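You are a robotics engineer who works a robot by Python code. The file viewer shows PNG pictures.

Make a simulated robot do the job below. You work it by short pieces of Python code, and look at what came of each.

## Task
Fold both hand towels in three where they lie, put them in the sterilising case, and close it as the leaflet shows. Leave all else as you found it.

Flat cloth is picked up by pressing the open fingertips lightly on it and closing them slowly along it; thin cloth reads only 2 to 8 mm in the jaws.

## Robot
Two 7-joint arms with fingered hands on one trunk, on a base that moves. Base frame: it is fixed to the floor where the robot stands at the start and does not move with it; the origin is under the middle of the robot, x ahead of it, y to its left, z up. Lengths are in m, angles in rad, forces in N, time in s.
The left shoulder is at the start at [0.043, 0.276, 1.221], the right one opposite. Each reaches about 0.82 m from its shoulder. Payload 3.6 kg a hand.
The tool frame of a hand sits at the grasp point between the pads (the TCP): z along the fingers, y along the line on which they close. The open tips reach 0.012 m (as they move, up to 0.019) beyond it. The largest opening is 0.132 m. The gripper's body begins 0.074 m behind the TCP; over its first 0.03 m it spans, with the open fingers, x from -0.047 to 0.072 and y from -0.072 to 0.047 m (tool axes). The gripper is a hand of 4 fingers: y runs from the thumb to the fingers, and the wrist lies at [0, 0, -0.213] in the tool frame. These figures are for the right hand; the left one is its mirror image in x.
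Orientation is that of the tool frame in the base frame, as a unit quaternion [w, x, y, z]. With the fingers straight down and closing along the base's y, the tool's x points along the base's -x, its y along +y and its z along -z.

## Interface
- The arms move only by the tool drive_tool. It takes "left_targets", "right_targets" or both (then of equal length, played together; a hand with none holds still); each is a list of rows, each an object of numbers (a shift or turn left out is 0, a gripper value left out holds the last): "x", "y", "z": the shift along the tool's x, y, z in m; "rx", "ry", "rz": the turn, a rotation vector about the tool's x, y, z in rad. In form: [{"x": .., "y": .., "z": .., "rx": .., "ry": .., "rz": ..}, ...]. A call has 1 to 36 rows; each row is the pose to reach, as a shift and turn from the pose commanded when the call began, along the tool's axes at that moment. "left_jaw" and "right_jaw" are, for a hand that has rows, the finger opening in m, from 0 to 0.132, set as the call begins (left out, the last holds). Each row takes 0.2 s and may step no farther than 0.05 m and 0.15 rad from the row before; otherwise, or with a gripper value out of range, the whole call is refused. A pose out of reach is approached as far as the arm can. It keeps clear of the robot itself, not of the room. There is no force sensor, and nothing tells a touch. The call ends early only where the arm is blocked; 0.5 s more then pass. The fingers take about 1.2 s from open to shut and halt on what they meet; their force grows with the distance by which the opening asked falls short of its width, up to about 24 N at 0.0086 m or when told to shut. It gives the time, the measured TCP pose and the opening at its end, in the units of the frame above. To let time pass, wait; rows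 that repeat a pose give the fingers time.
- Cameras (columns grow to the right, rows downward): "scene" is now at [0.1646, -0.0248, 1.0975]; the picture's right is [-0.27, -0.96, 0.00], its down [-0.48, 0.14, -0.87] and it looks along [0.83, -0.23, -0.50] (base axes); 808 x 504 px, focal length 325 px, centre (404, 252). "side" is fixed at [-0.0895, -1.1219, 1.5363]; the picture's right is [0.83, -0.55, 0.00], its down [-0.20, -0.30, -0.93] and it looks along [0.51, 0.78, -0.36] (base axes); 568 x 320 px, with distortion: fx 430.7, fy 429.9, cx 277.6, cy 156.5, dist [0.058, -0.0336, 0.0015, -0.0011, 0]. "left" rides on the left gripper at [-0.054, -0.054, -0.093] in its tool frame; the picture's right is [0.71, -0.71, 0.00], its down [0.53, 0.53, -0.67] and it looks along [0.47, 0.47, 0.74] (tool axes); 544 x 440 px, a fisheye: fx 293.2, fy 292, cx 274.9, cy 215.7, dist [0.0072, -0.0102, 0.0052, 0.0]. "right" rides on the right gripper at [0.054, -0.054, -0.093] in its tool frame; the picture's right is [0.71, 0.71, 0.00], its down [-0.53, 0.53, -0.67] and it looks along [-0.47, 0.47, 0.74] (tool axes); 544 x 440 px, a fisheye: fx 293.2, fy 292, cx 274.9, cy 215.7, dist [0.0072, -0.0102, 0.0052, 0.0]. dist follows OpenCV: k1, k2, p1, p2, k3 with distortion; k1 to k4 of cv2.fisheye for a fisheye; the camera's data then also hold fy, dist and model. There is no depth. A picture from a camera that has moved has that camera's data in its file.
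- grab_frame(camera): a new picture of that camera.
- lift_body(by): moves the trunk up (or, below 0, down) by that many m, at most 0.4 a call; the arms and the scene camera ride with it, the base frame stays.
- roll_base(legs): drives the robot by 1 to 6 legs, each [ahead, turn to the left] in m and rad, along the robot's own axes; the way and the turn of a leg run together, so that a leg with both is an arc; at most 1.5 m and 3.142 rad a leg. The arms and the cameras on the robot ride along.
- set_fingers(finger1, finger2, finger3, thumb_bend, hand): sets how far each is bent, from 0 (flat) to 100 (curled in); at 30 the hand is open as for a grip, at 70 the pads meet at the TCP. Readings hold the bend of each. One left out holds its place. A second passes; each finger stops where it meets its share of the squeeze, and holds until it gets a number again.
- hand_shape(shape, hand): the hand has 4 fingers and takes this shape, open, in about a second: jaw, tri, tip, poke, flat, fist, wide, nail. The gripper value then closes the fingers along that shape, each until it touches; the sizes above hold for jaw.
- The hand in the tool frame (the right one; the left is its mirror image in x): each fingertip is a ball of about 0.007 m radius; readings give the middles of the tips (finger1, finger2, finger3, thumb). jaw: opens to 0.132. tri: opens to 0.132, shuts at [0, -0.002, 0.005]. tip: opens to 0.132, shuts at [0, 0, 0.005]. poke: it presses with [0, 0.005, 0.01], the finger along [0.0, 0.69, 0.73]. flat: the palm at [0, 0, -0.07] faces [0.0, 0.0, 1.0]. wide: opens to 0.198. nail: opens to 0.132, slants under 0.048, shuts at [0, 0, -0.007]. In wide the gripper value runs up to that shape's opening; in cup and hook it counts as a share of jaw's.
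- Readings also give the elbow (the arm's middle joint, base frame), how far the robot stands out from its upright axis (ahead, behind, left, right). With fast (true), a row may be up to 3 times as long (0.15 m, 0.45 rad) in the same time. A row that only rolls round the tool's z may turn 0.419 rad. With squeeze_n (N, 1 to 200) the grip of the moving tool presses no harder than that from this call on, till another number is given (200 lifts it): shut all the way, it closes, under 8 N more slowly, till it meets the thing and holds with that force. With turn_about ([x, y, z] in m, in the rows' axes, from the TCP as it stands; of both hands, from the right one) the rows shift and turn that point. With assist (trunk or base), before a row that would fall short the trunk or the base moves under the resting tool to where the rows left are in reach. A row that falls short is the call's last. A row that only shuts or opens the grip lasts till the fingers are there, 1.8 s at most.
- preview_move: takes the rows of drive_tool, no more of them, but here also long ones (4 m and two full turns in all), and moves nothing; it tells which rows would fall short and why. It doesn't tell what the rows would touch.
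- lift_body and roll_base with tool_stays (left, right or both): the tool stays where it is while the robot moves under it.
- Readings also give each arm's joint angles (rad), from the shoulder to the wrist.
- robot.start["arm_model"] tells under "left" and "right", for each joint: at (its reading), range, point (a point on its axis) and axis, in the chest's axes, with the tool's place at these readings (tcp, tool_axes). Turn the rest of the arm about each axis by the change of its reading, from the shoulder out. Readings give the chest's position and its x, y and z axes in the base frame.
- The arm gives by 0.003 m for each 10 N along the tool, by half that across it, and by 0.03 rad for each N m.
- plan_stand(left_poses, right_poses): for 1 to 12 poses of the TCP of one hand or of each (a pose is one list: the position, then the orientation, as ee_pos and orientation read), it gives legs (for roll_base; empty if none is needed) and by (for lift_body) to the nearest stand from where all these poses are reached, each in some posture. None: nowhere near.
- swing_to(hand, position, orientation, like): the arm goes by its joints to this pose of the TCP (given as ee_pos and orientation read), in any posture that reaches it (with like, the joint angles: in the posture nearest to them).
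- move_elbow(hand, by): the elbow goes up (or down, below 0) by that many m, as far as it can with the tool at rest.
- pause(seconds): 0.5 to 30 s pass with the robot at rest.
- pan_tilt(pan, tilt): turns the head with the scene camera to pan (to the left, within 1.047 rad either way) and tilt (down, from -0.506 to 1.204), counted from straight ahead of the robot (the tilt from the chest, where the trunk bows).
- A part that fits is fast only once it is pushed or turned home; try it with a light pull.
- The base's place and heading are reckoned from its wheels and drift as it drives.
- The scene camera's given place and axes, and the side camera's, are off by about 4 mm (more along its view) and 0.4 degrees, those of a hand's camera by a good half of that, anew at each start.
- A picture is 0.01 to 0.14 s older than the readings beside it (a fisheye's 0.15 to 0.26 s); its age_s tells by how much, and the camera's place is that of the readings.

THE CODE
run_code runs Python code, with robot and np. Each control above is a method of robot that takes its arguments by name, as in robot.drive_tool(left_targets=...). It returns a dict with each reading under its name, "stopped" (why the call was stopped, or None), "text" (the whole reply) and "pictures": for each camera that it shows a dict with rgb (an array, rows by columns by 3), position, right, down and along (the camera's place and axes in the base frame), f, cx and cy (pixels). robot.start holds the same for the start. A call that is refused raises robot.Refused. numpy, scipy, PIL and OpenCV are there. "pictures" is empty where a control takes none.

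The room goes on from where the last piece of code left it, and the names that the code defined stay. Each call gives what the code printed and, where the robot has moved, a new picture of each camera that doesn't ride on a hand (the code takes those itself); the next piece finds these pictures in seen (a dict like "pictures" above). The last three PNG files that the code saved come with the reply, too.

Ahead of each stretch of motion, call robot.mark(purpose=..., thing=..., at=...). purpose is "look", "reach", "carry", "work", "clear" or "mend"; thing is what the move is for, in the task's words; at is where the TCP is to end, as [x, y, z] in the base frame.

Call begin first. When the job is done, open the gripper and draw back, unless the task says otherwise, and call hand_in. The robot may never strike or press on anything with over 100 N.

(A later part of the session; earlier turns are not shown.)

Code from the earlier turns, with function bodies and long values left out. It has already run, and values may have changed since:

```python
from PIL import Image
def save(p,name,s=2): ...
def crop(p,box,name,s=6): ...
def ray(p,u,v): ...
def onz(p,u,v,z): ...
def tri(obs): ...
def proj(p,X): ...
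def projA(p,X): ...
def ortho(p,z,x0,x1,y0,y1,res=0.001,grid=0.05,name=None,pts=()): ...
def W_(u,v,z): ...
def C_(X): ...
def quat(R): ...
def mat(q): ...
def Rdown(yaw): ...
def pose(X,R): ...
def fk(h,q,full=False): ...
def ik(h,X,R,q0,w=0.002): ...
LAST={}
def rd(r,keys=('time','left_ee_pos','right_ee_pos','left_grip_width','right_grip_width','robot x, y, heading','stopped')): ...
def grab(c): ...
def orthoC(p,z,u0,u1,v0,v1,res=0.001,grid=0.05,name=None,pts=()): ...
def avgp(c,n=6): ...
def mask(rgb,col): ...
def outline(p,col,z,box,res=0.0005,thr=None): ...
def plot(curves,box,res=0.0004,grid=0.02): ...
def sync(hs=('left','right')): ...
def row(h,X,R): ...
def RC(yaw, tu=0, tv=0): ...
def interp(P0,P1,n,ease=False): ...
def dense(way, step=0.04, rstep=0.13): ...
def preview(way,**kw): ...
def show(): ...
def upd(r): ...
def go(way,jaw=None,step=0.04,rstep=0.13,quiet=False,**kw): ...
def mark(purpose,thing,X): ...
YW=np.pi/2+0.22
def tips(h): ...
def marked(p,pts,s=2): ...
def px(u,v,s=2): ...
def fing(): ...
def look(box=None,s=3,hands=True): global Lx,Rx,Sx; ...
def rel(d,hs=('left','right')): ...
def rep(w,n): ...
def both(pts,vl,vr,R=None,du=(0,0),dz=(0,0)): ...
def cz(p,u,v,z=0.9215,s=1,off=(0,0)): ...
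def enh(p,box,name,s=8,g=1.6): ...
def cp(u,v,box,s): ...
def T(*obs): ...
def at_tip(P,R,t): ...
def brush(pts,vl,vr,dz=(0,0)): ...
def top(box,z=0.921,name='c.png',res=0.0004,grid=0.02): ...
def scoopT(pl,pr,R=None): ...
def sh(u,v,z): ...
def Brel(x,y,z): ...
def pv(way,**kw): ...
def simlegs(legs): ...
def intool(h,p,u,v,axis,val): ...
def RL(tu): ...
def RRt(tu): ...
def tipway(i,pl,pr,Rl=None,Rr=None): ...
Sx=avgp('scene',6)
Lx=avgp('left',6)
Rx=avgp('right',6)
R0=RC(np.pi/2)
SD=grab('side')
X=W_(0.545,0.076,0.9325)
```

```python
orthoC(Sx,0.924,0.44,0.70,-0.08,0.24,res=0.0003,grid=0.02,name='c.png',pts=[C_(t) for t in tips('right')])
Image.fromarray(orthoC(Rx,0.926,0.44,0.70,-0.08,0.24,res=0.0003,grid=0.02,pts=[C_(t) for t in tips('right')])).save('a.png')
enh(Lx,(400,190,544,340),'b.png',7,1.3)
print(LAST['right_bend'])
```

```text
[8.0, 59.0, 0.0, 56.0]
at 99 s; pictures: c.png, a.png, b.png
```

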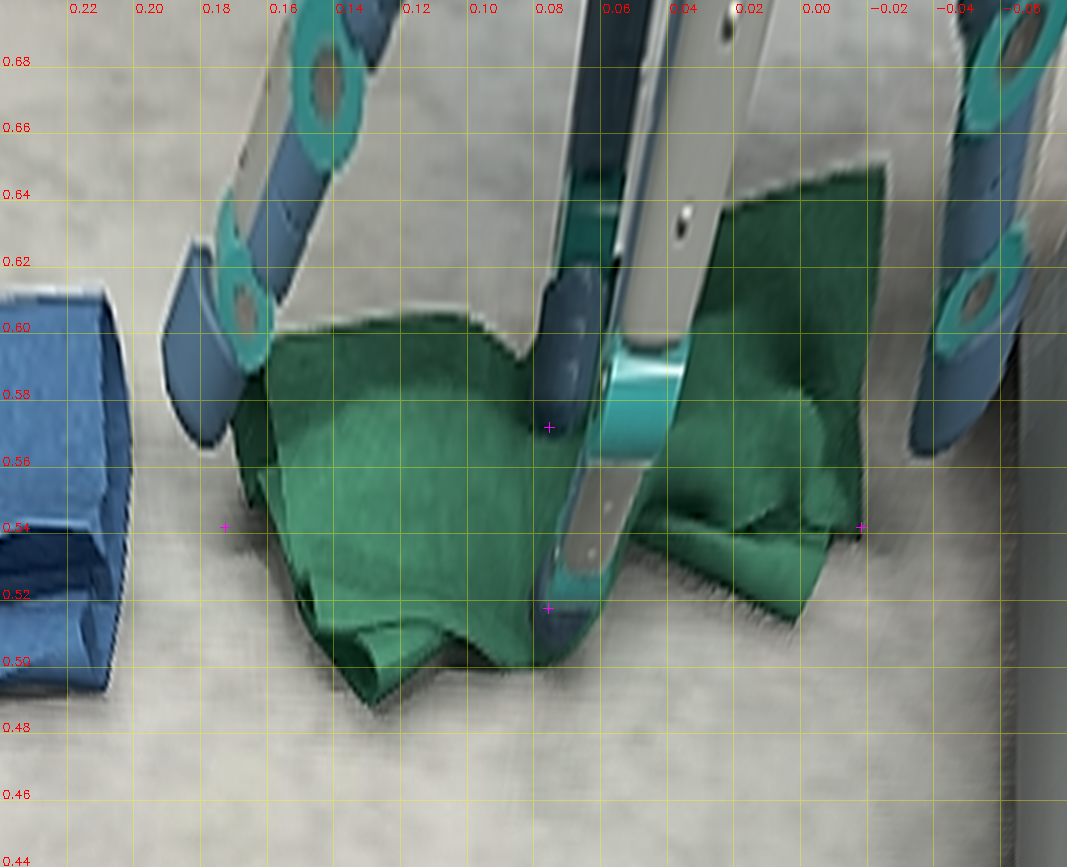

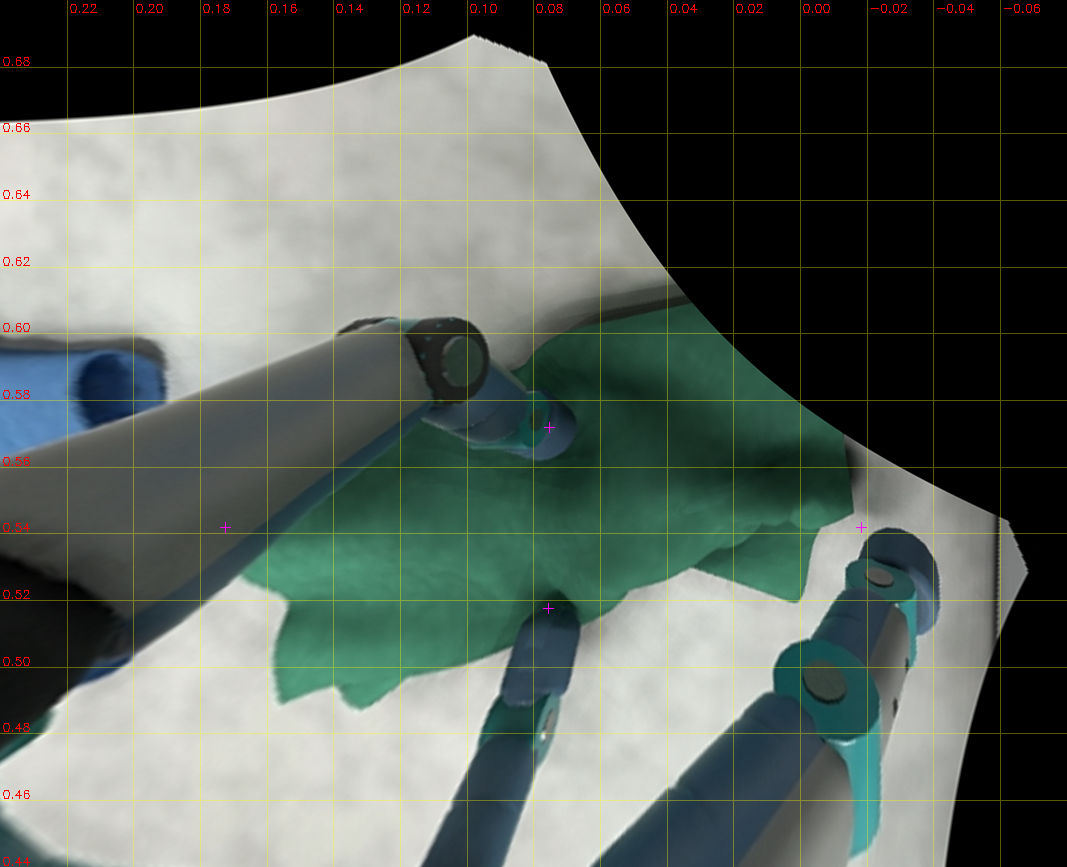

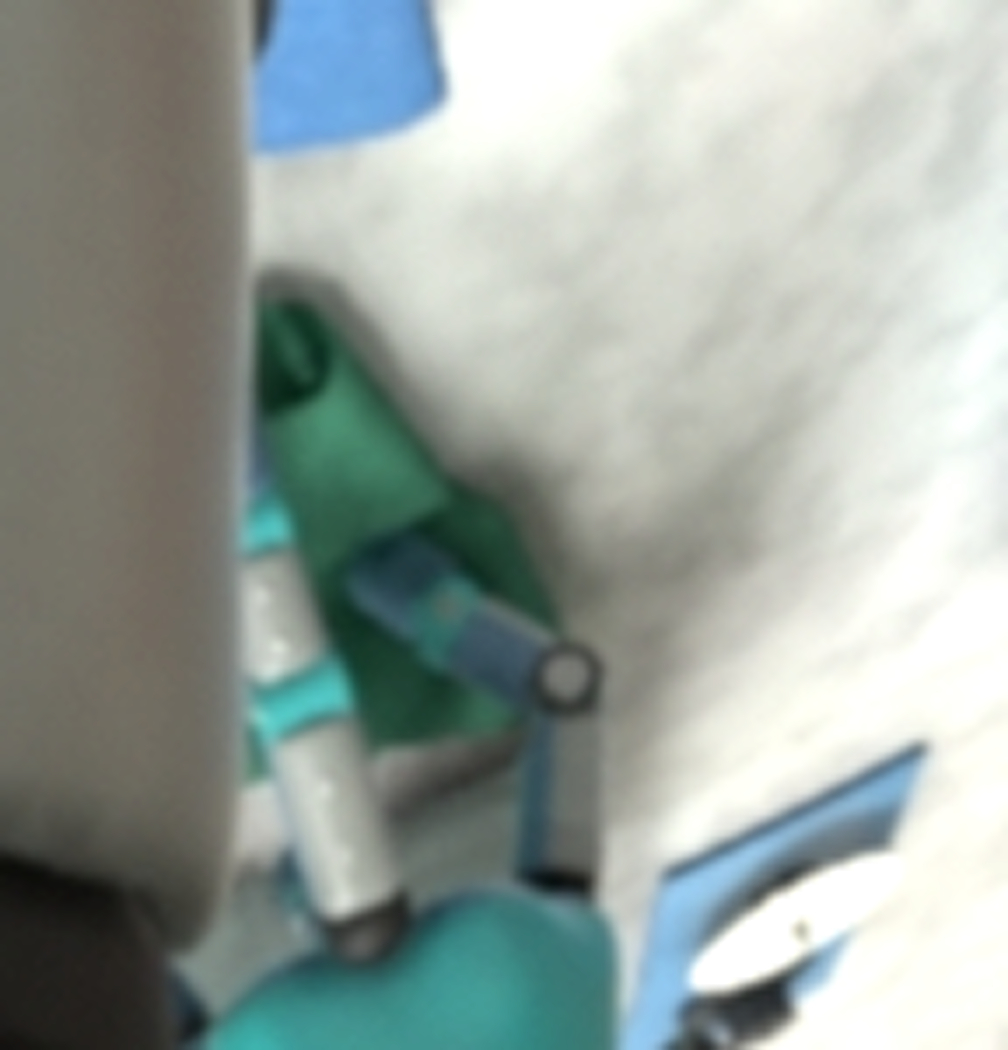

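```python
RL=RC(YW,0,0.04);RR=RC(YW,0,-0.04)
w1={'left':[(W_(0.52,0.29,1.025),RL)],'right':[(W_(0.546,0.074,0.985),R0)]}
w2={'left':[(W_(0.565,0.146,1.0),RL)],'right':[(W_(0.585,0.014,1.003),RR)]}
print(pv({h:w1[h]+w2[h] for h in w1}))
print(LAST['trunk travel left (down, up)'])
```

```text
every row is in reach
[-0.478, 0.198]
at 99 s; pictures: scene, side
```

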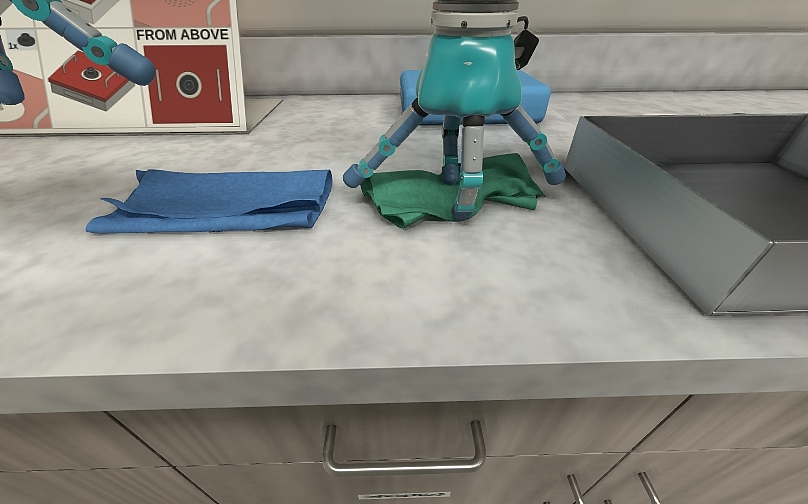

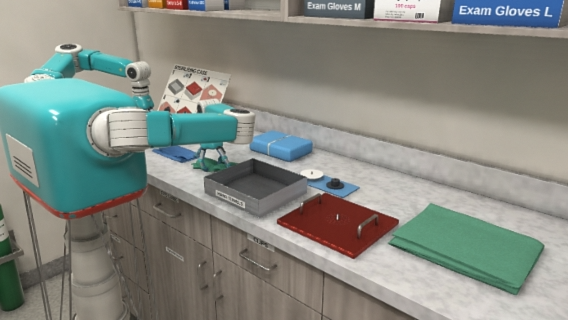

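```python
mark('reach','green hand towel',W_(0.585,0.014,0.935))
upd(robot.set_fingers(finger1=44,finger2=59,thumb_bend=59,hand='left'))
go(w1,quiet=True)
upd(robot.set_fingers(finger1=44,finger2=59,thumb_bend=59,finger3=6,hand='right'))
go(w2);fing()
look((330,120,590,260),6)
top((0.46,0.66,-0.06,0.22),z=0.928)
```

```text
t=105.0 | left [0.5659 0.1495 1.0016] err [0.0009 0.0035 0.0016] w=0.0407 | right [0.5824 0.0128 1.0039] err [-0.0026 -0.0012  0.0009] w=0.0408 | stopped: None
   left [44.0, 59.0, 8.0, 59.0] [-0.0002  0.0247  0.0043 -0.0005 -0.0259  0.0045] tipz [0.9991 0.9972 1.005  0.9973] rot [-0.0032  0.002   0.0109]
   right [44.0, 59.0, 7.0, 59.0] [ 0.0006  0.0254  0.0048 -0.0004 -0.0256  0.0048] tipz [1.0014 0.9993 1.0085 0.9989] rot [-0.001  -0.0007  0.0019]
at 105 s; pictures: scene, side, b.png, a.png, c.png
```

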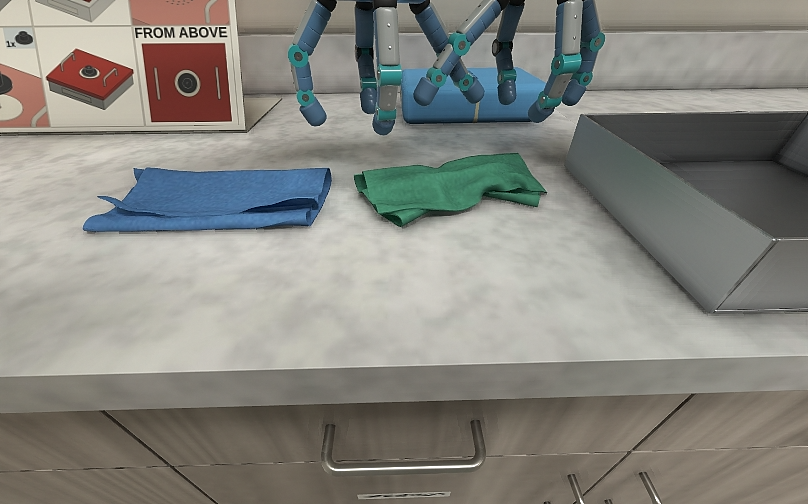

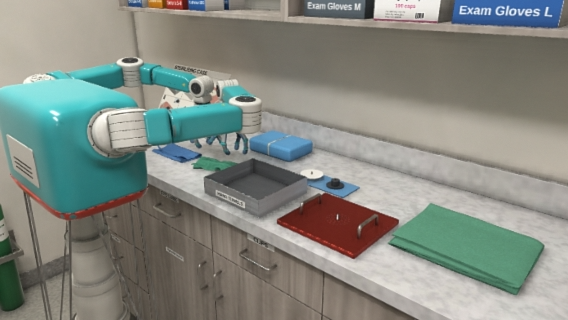

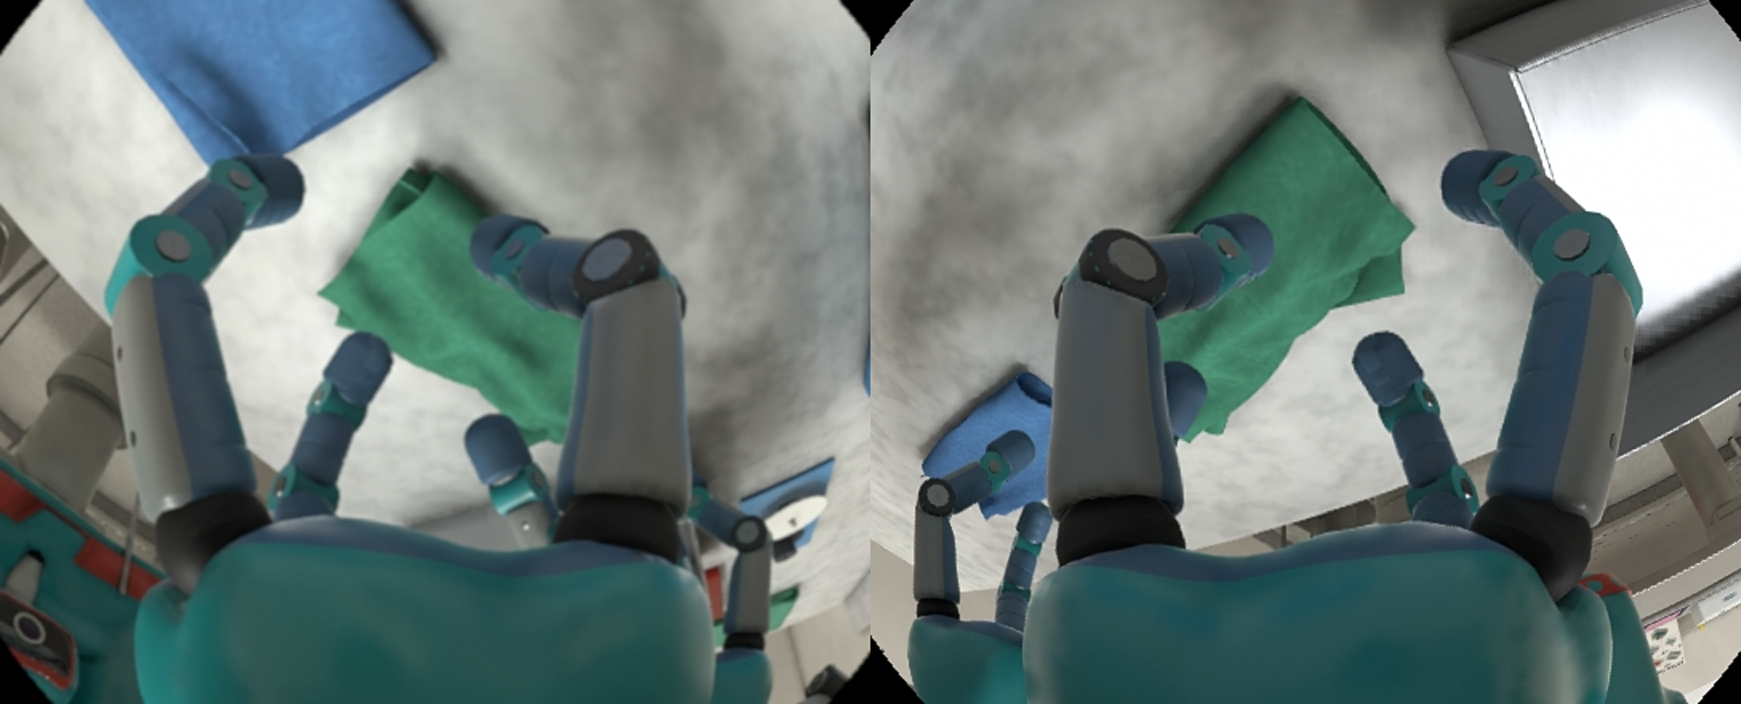

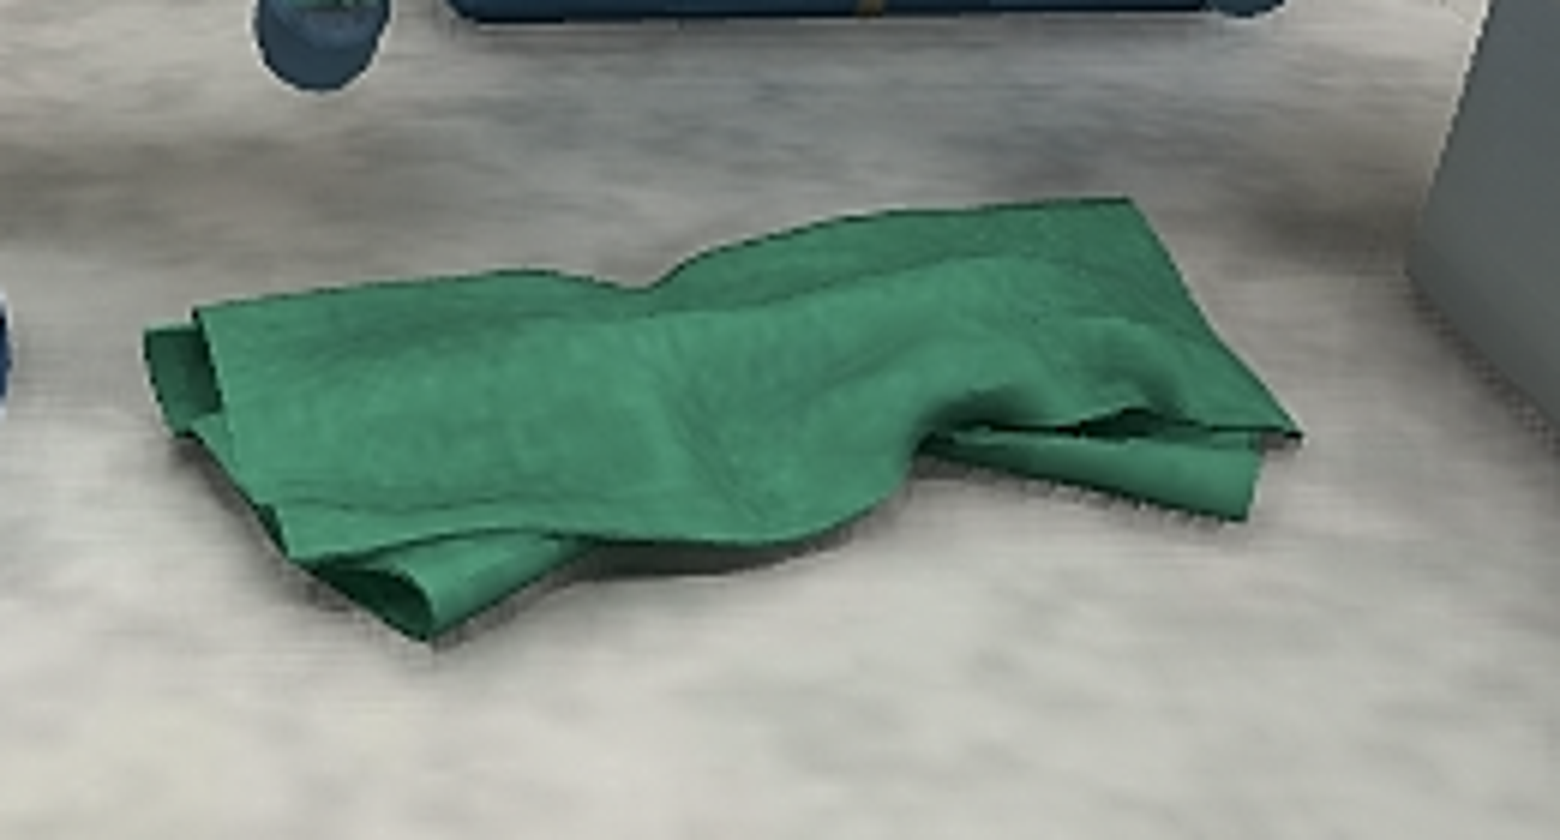

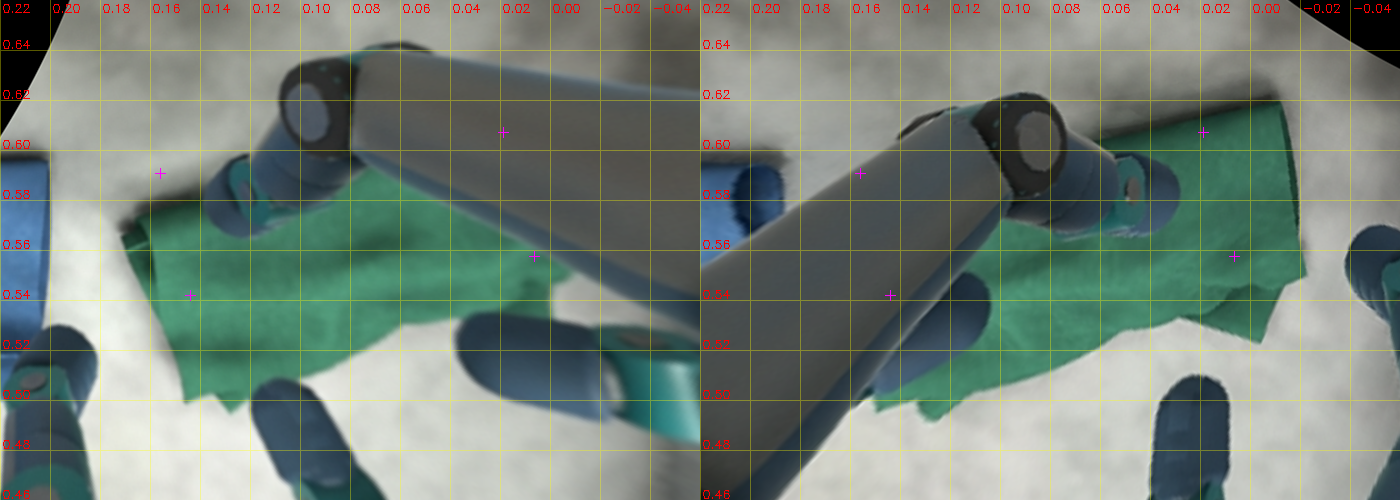

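```python
bx=(330,120,590,260)
print('L far top',T((Sx,*cp(195,310,bx,6)),(Lx,*px(437,170,1.6))))
print('L far inner',T((Sx,*cp(145,330,bx,6)),(Lx,*px(410,168,1.6))))
print('R far top',T((Sx,*cp(1130,200,bx,6)),(Rx,*px(1303-870.4,97,1.6))))
print('R flap corner',T((Sx,*cp(1303,435,bx,6)),(Rx,*px(1415-870.4,228,1.6))))
print('R near corner',T((Sx,*cp(1250,505,bx,6)),(Rx,*px(1404-870.4,293,1.6))))
print('L flap corner',T((Sx,*cp(290,557,bx,6)),(Lx,*px(319,294,1.6))))
print('L near corner',T((Sx,*cp(432,630,bx,6)),(Lx,*px(338,324,1.6))))
enh(Lx,(190,80,330,220),'a.png',7,1.5)
enh(Rx,(180,40,360,220),'b.png',6,1.5)
```

```text
L far top (array([0.5753, 0.1675, 0.9355]), [0.0001, 0.0001])
L far inner (array([0.5675, 0.1745, 0.9359]), [0.0011, 0.0011])
R far top (array([ 0.6197, -0.0131,  0.9344]), [0.0003, 0.0003])
R flap corner (array([ 0.5462, -0.0224,  0.9223]), [0.0003, 0.0003])
R near corner (array([ 0.52  , -0.0034,  0.9244]), [0.0001, 0.0001])
L flap corner (array([0.5014, 0.1482, 0.931 ]), [0.0015, 0.0015])
L near corner (array([0.4931, 0.1273, 0.9233]), [0.0018, 0.0018])
at 105 s; pictures: a.png, b.png
```

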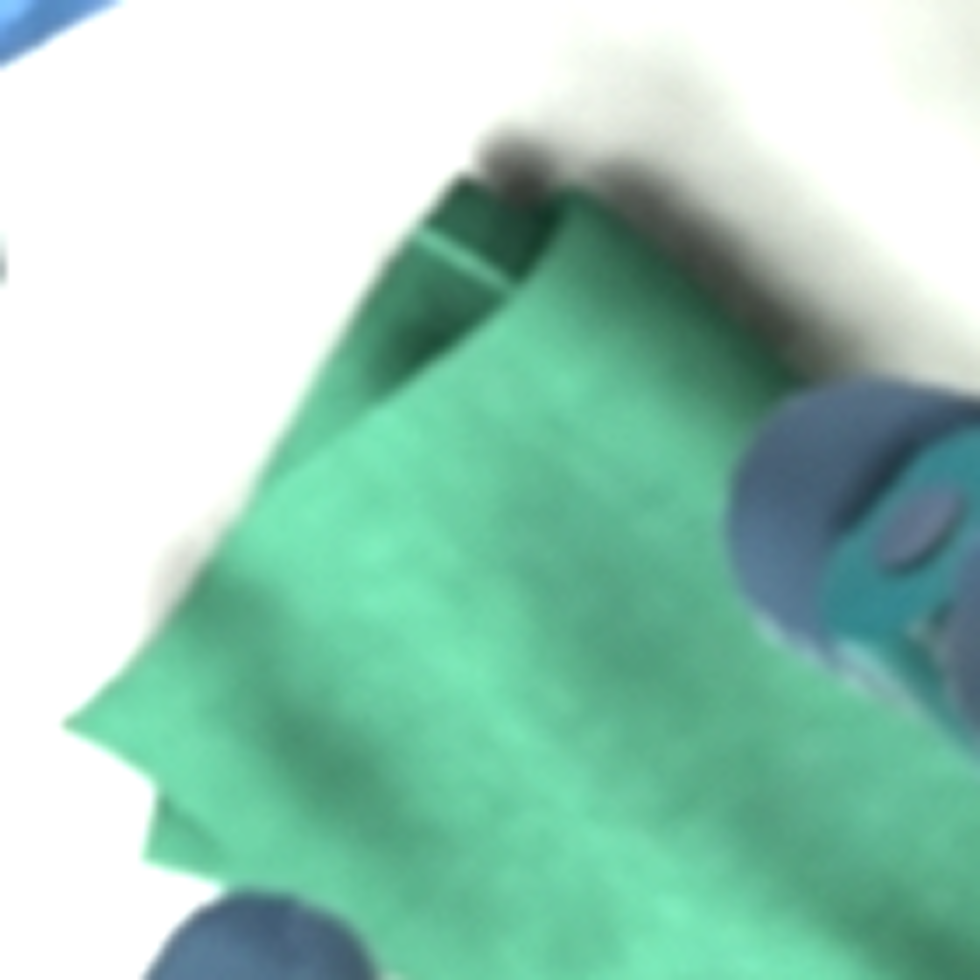

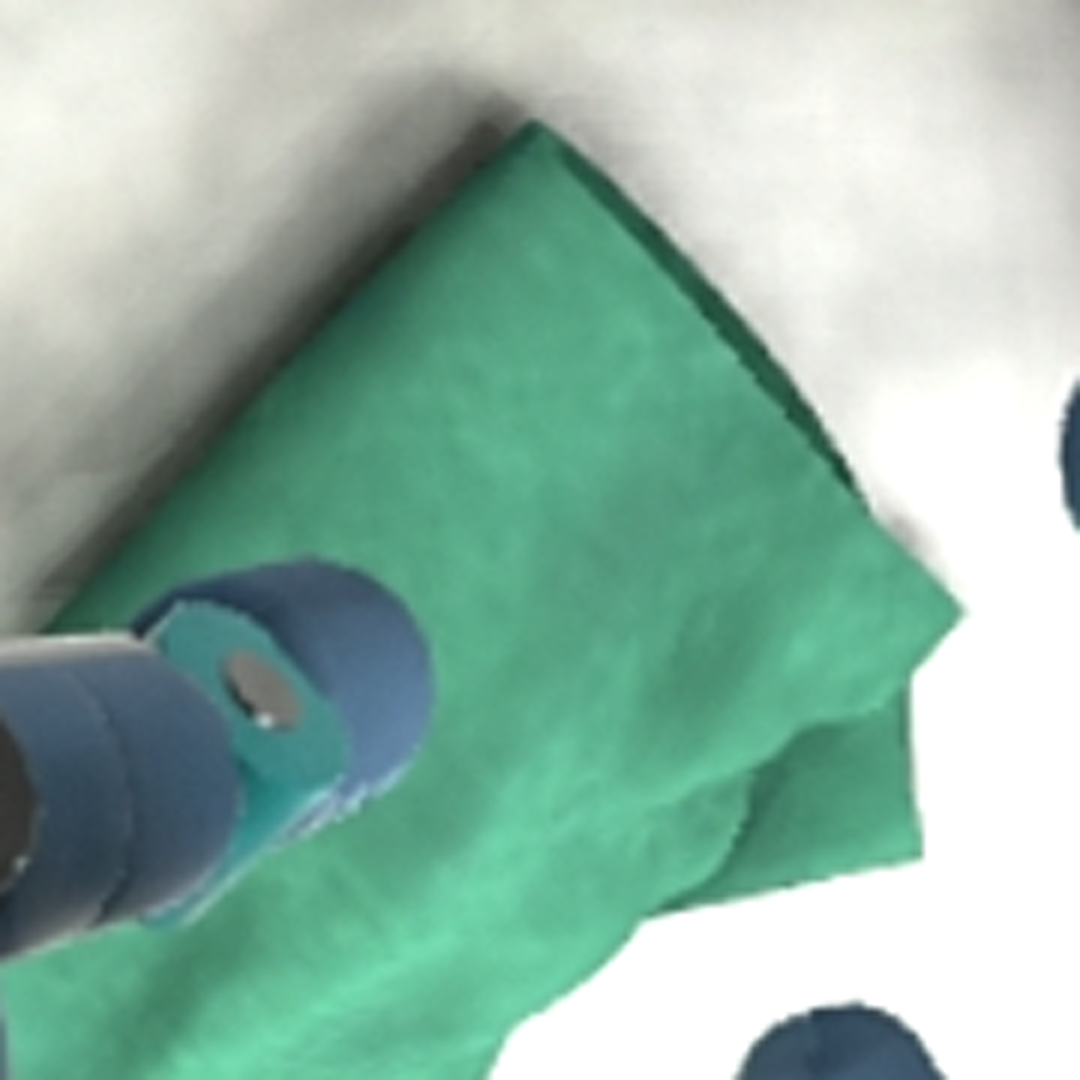

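```python
print('case FL top',T((Sx,580,114),(Rx,*px(1514-870.4,70,1.6))))
XL=W_(0.5708,0.1375,0.931);XR=W_(0.6040,0.0115,0.931)
w={'left':[(XL+[0,0,0.03],RL),(XL+[0,0,0.008],RL),(XL,RL)],'right':[(XR+[0,0,0.03],RR),(XR+[0,0,0.008],RR),(XR,RR)]}
s=pv(w);print(s)
if 'every row' in s:
    mark('reach','green hand towel',XR)
    go(w);fing()
    look((330,100,590,260),6)
```

```text
case FL top (array([ 0.6084, -0.0671,  0.9811]), [0.0003, 0.0003])
every row is in reach
t=106.3 | left [0.5759 0.144  0.9339] err [0.0051 0.0065 0.0029] w=0.0407 | right [0.6002 0.0106 0.934 ] err [-0.0038 -0.0009  0.003 ] w=0.0408 | stopped: None
   left [44.0, 60.0, 11.0, 59.0] [-0.0001  0.0237  0.0046 -0.0005 -0.0259  0.0045] tipz [0.9315 0.9293 0.9346 0.9294] rot [-0.003   0.0099  0.0398]
   right [44.0, 60.0, 8.0, 59.0] [ 0.      0.0239  0.0048 -0.0004 -0.0256  0.0048] tipz [0.931  0.9292 0.9395 0.9292] rot [ 0.0101 -0.0088  0.0299]
at 106 s; pictures: scene, side, b.png, a.png
```

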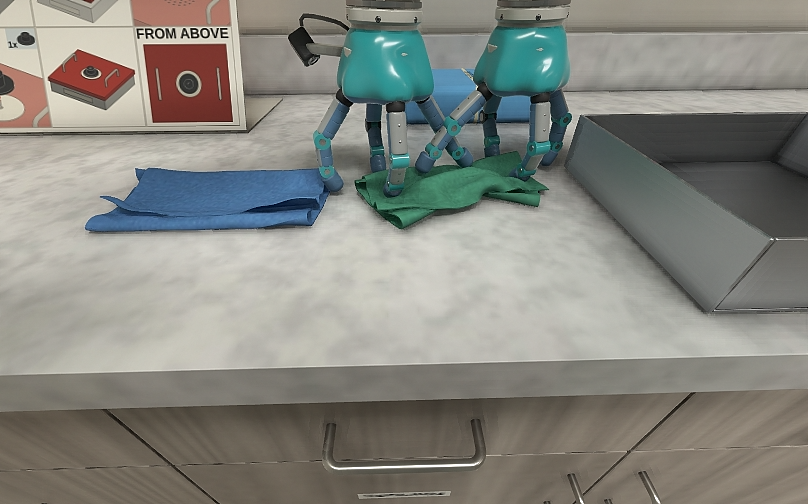

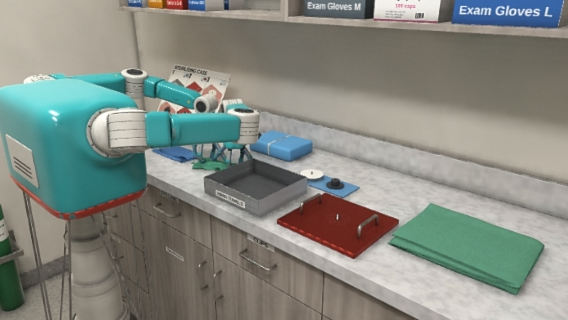

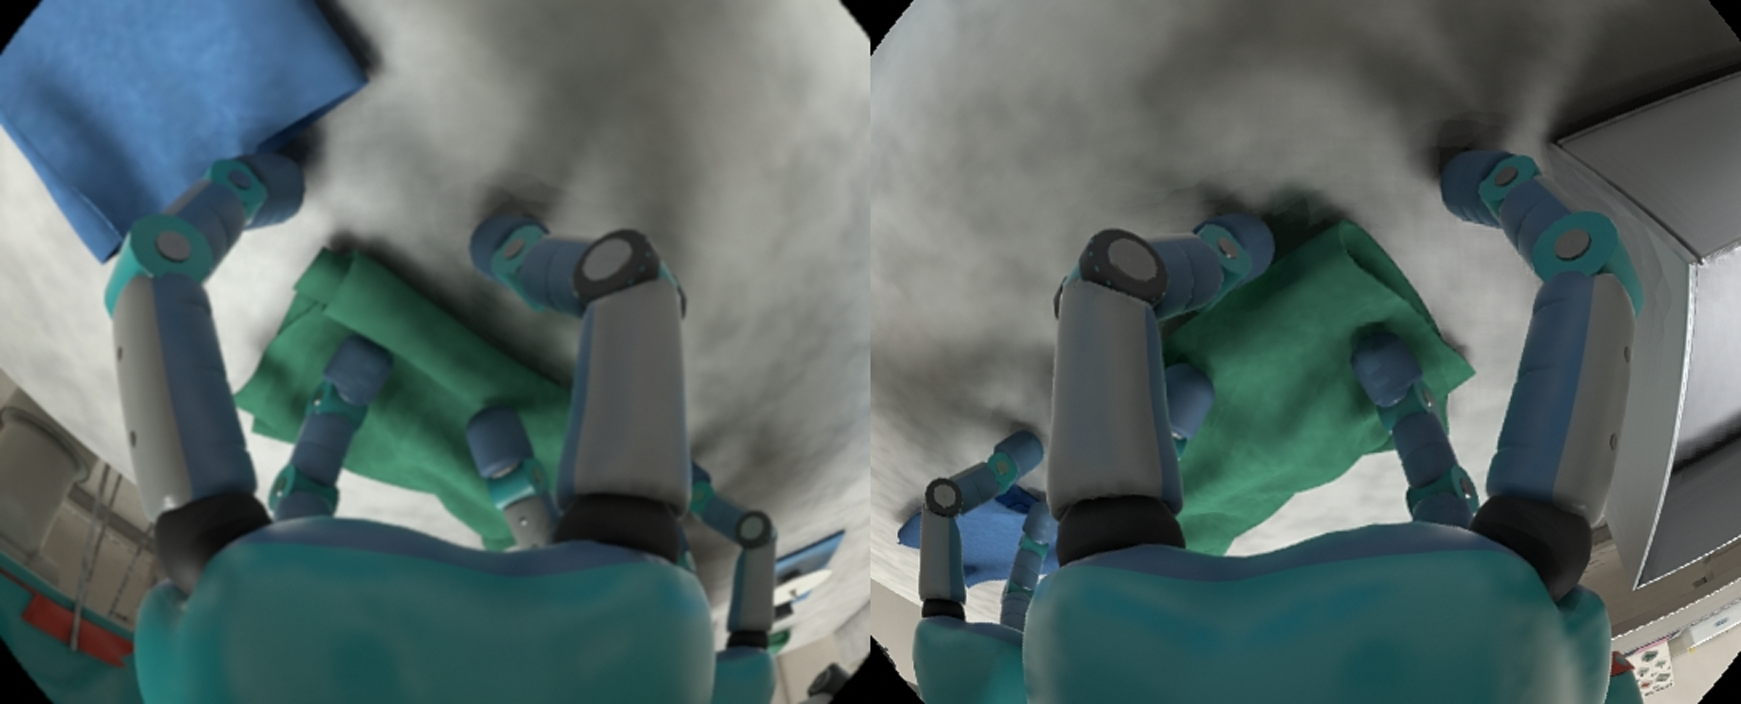

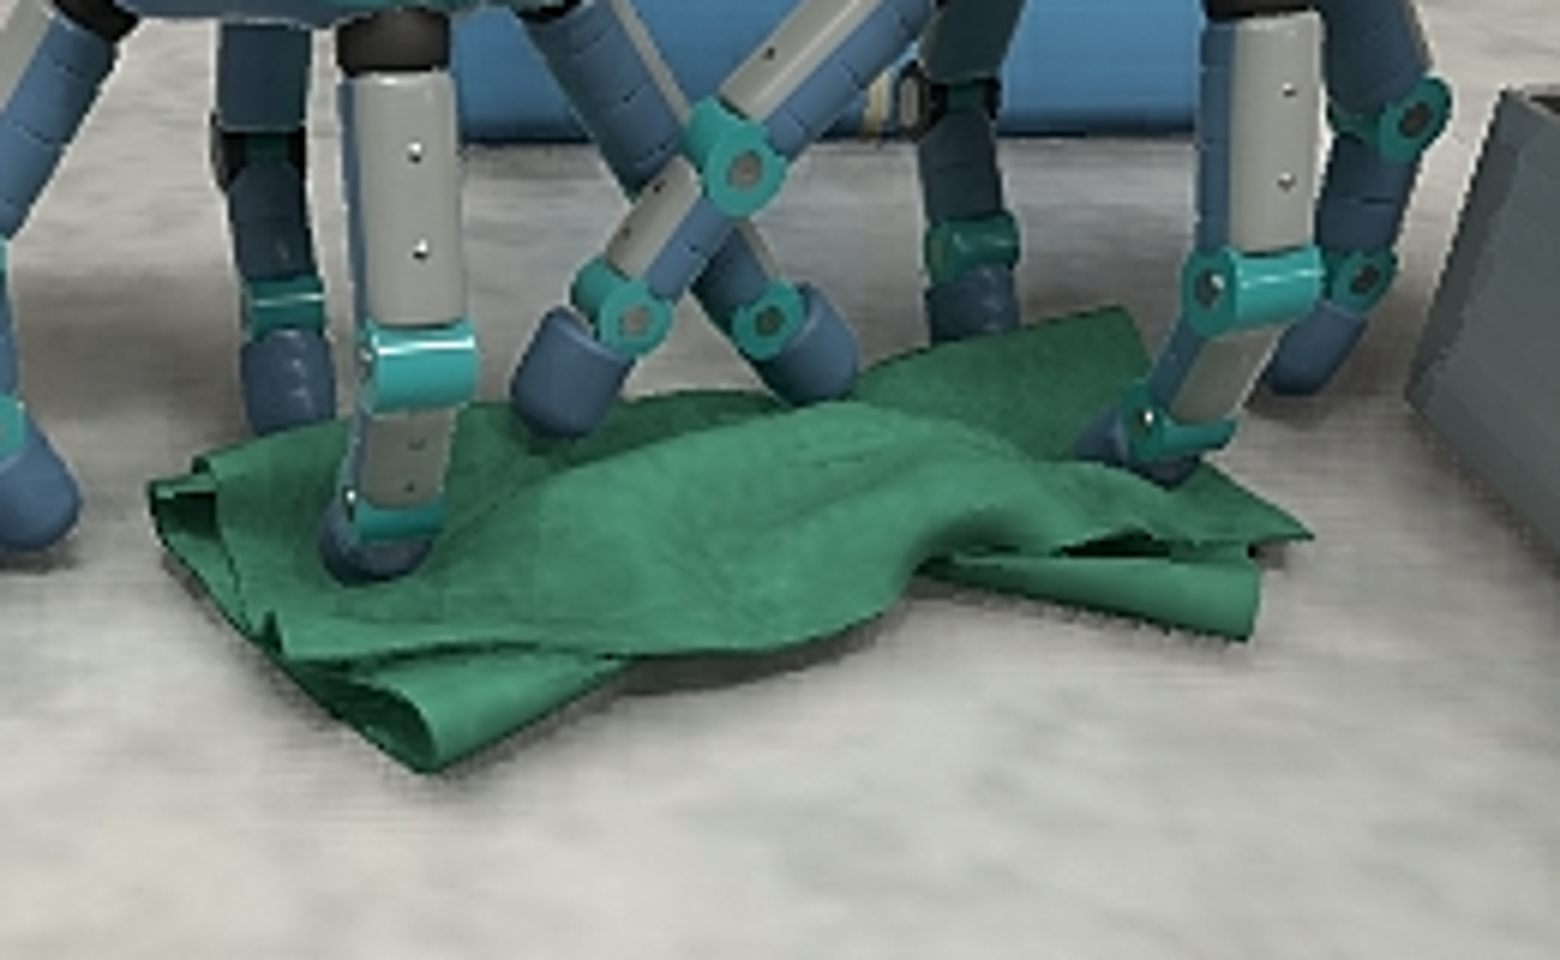

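```python
RL2=RC(YW+0.2,0,0.03);RR2=RC(YW+0.2,0,-0.03)
XL=W_(0.573,0.141,0.931);XR=W_(0.602,0.0115,0.931)
w={'left':[(XL,RL2)],'right':[(XR,RR2)]}
s=pv(w);print(s)
if 'every row' in s:
    go(w);fing()
    look((330,100,590,260),6)
```

```text
every row is in reach
t=107.2 | left [0.5733 0.1432 0.9323] err [0.0003 0.0022 0.0013] w=0.0407 | right [0.6027 0.012  0.9346] err [0.0007 0.0005 0.0036] w=0.0408 | stopped: None
   left [44.0, 61.0, 7.0, 59.0] [-0.0009  0.0235  0.0043 -0.0005 -0.0259  0.0045] tipz [0.9293 0.9278 0.9356 0.9281] rot [-0.0018  0.0023  0.0025]
   right [44.0, 60.0, 8.0, 59.0] [ 0.0007  0.0232  0.0038 -0.0004 -0.0256  0.0048] tipz [0.9315 0.931  0.9404 0.9296] rot [ 0.0005 -0.0039 -0.0019]
at 107 s; pictures: scene, side, b.png, a.png
```

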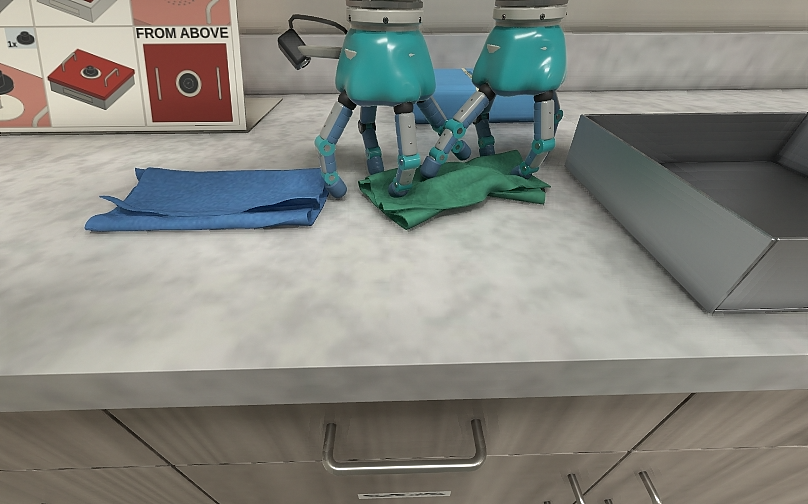

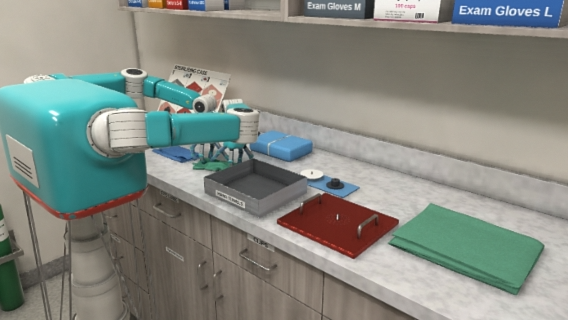

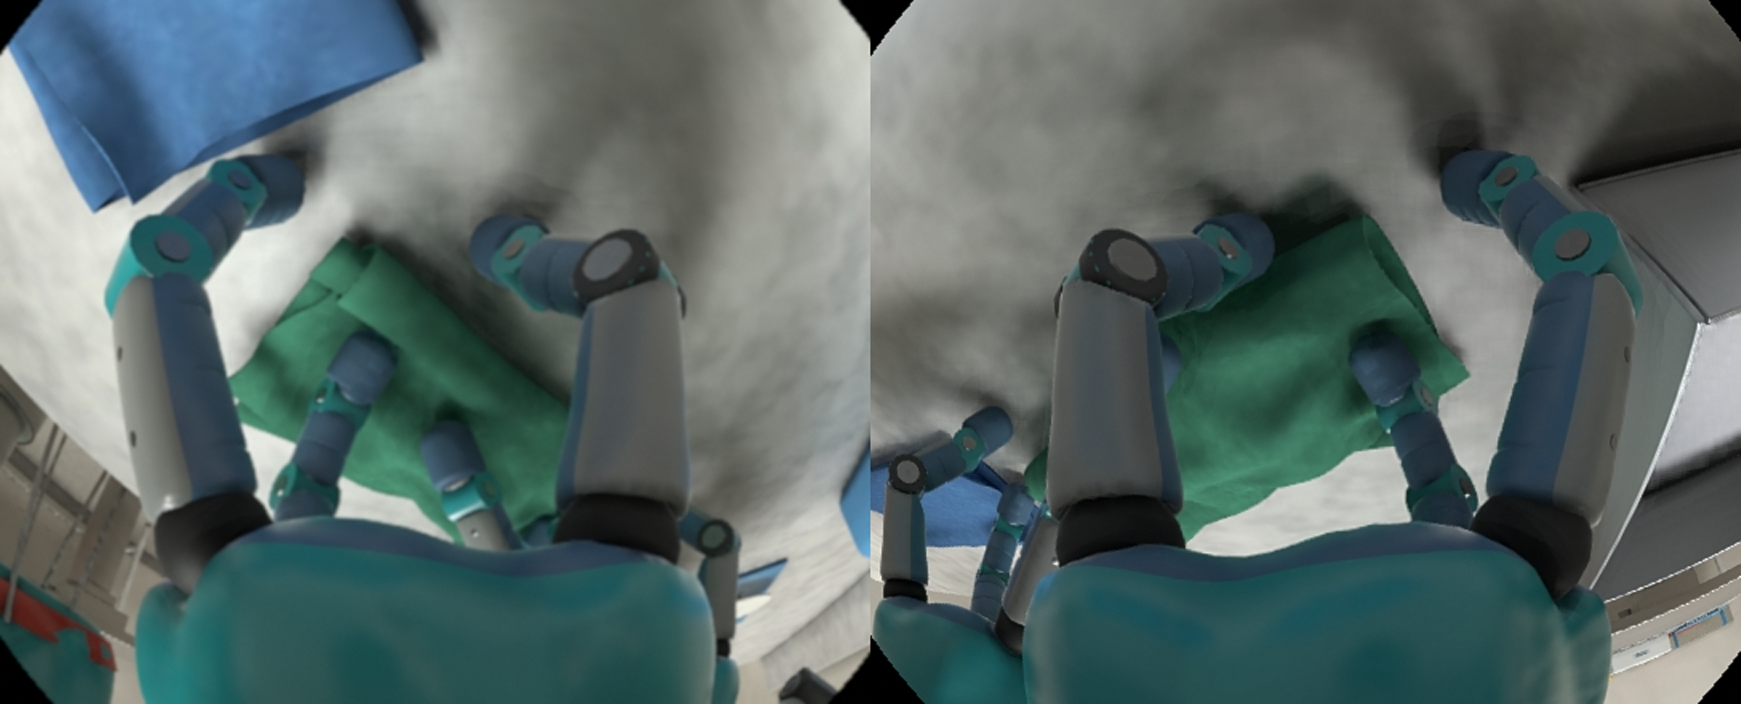

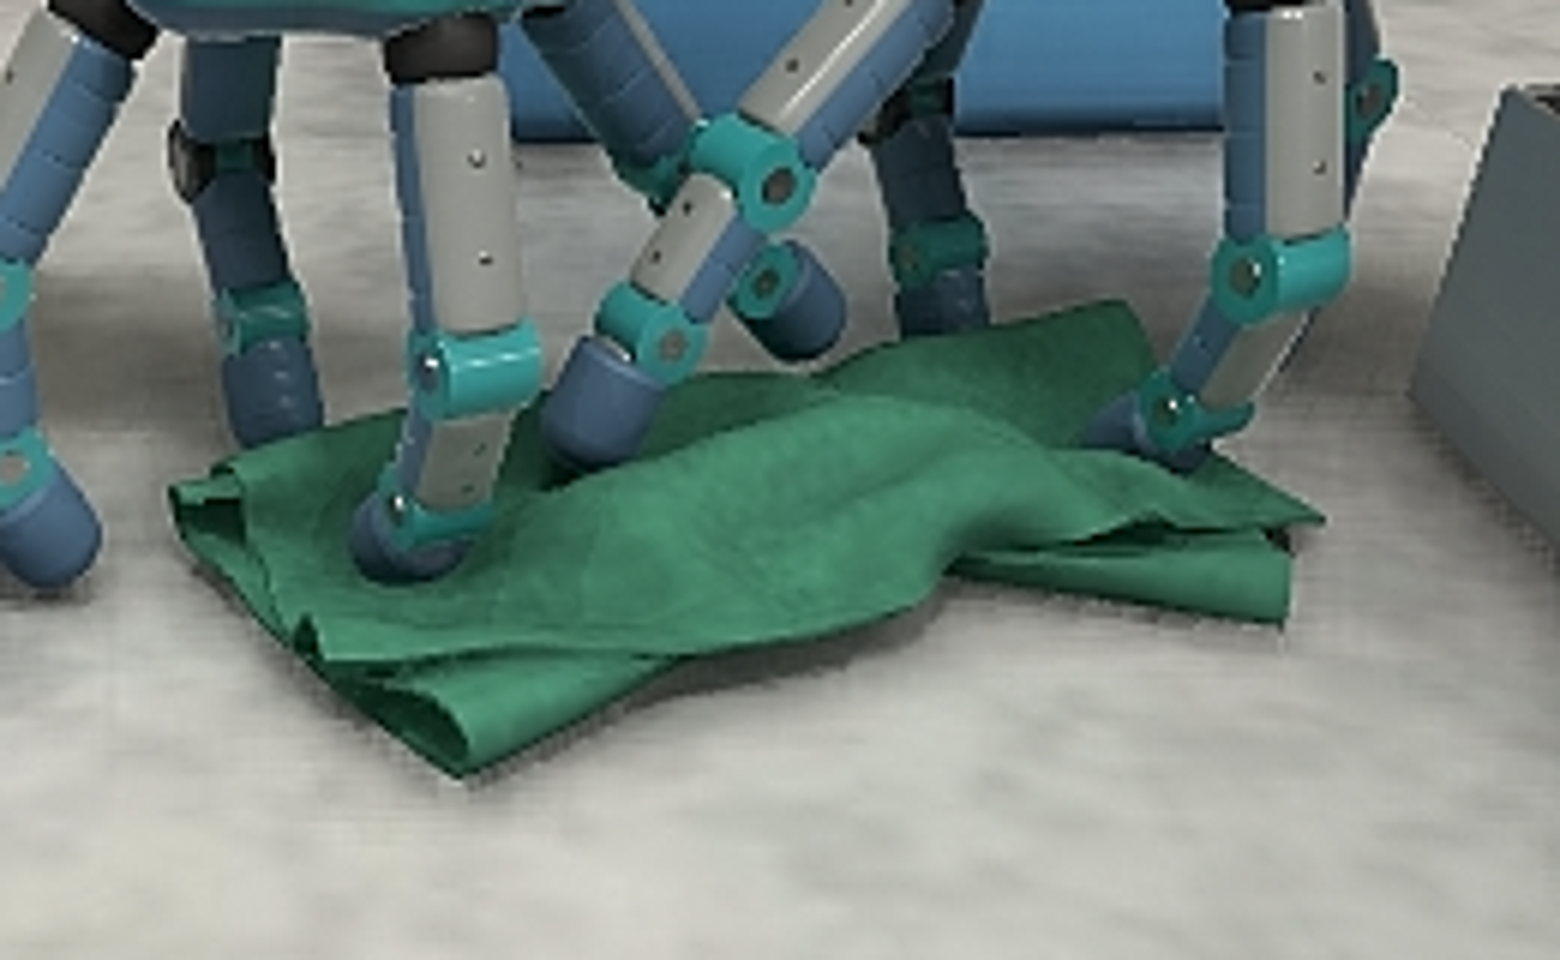

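```python
upd(robot.set_fingers(finger2=80,thumb_bend=80,hand='left'))
upd(robot.set_fingers(finger2=80,thumb_bend=80,hand='right'))
show();fing()
look((330,100,590,260),6)
```

```text
t=109.5 | left [0.5743 0.1438 0.9317] err [0.0013 0.0028 0.0007] w=0.0351 | right [0.6017 0.0112 0.9324] err [-0.0003 -0.0003  0.0014] w=0.0354 | stopped: None
   left [44.0, 69.0, 0.0, 71.0] [-0.0007  0.0115  0.0017 -0.0005 -0.0037  0.0026] tipz [0.9288 0.9299 0.9432 0.9292] rot [-0.0003  0.001   0.0025]
   right [44.0, 70.0, 8.0, 68.0] [ 0.      0.0115  0.0013  0.0001 -0.0027  0.0036] tipz [0.9292 0.9312 0.9383 0.9288] rot [ 0.0018 -0.0024 -0.0037]
at 110 s; pictures: scene, side, b.png, a.png
```

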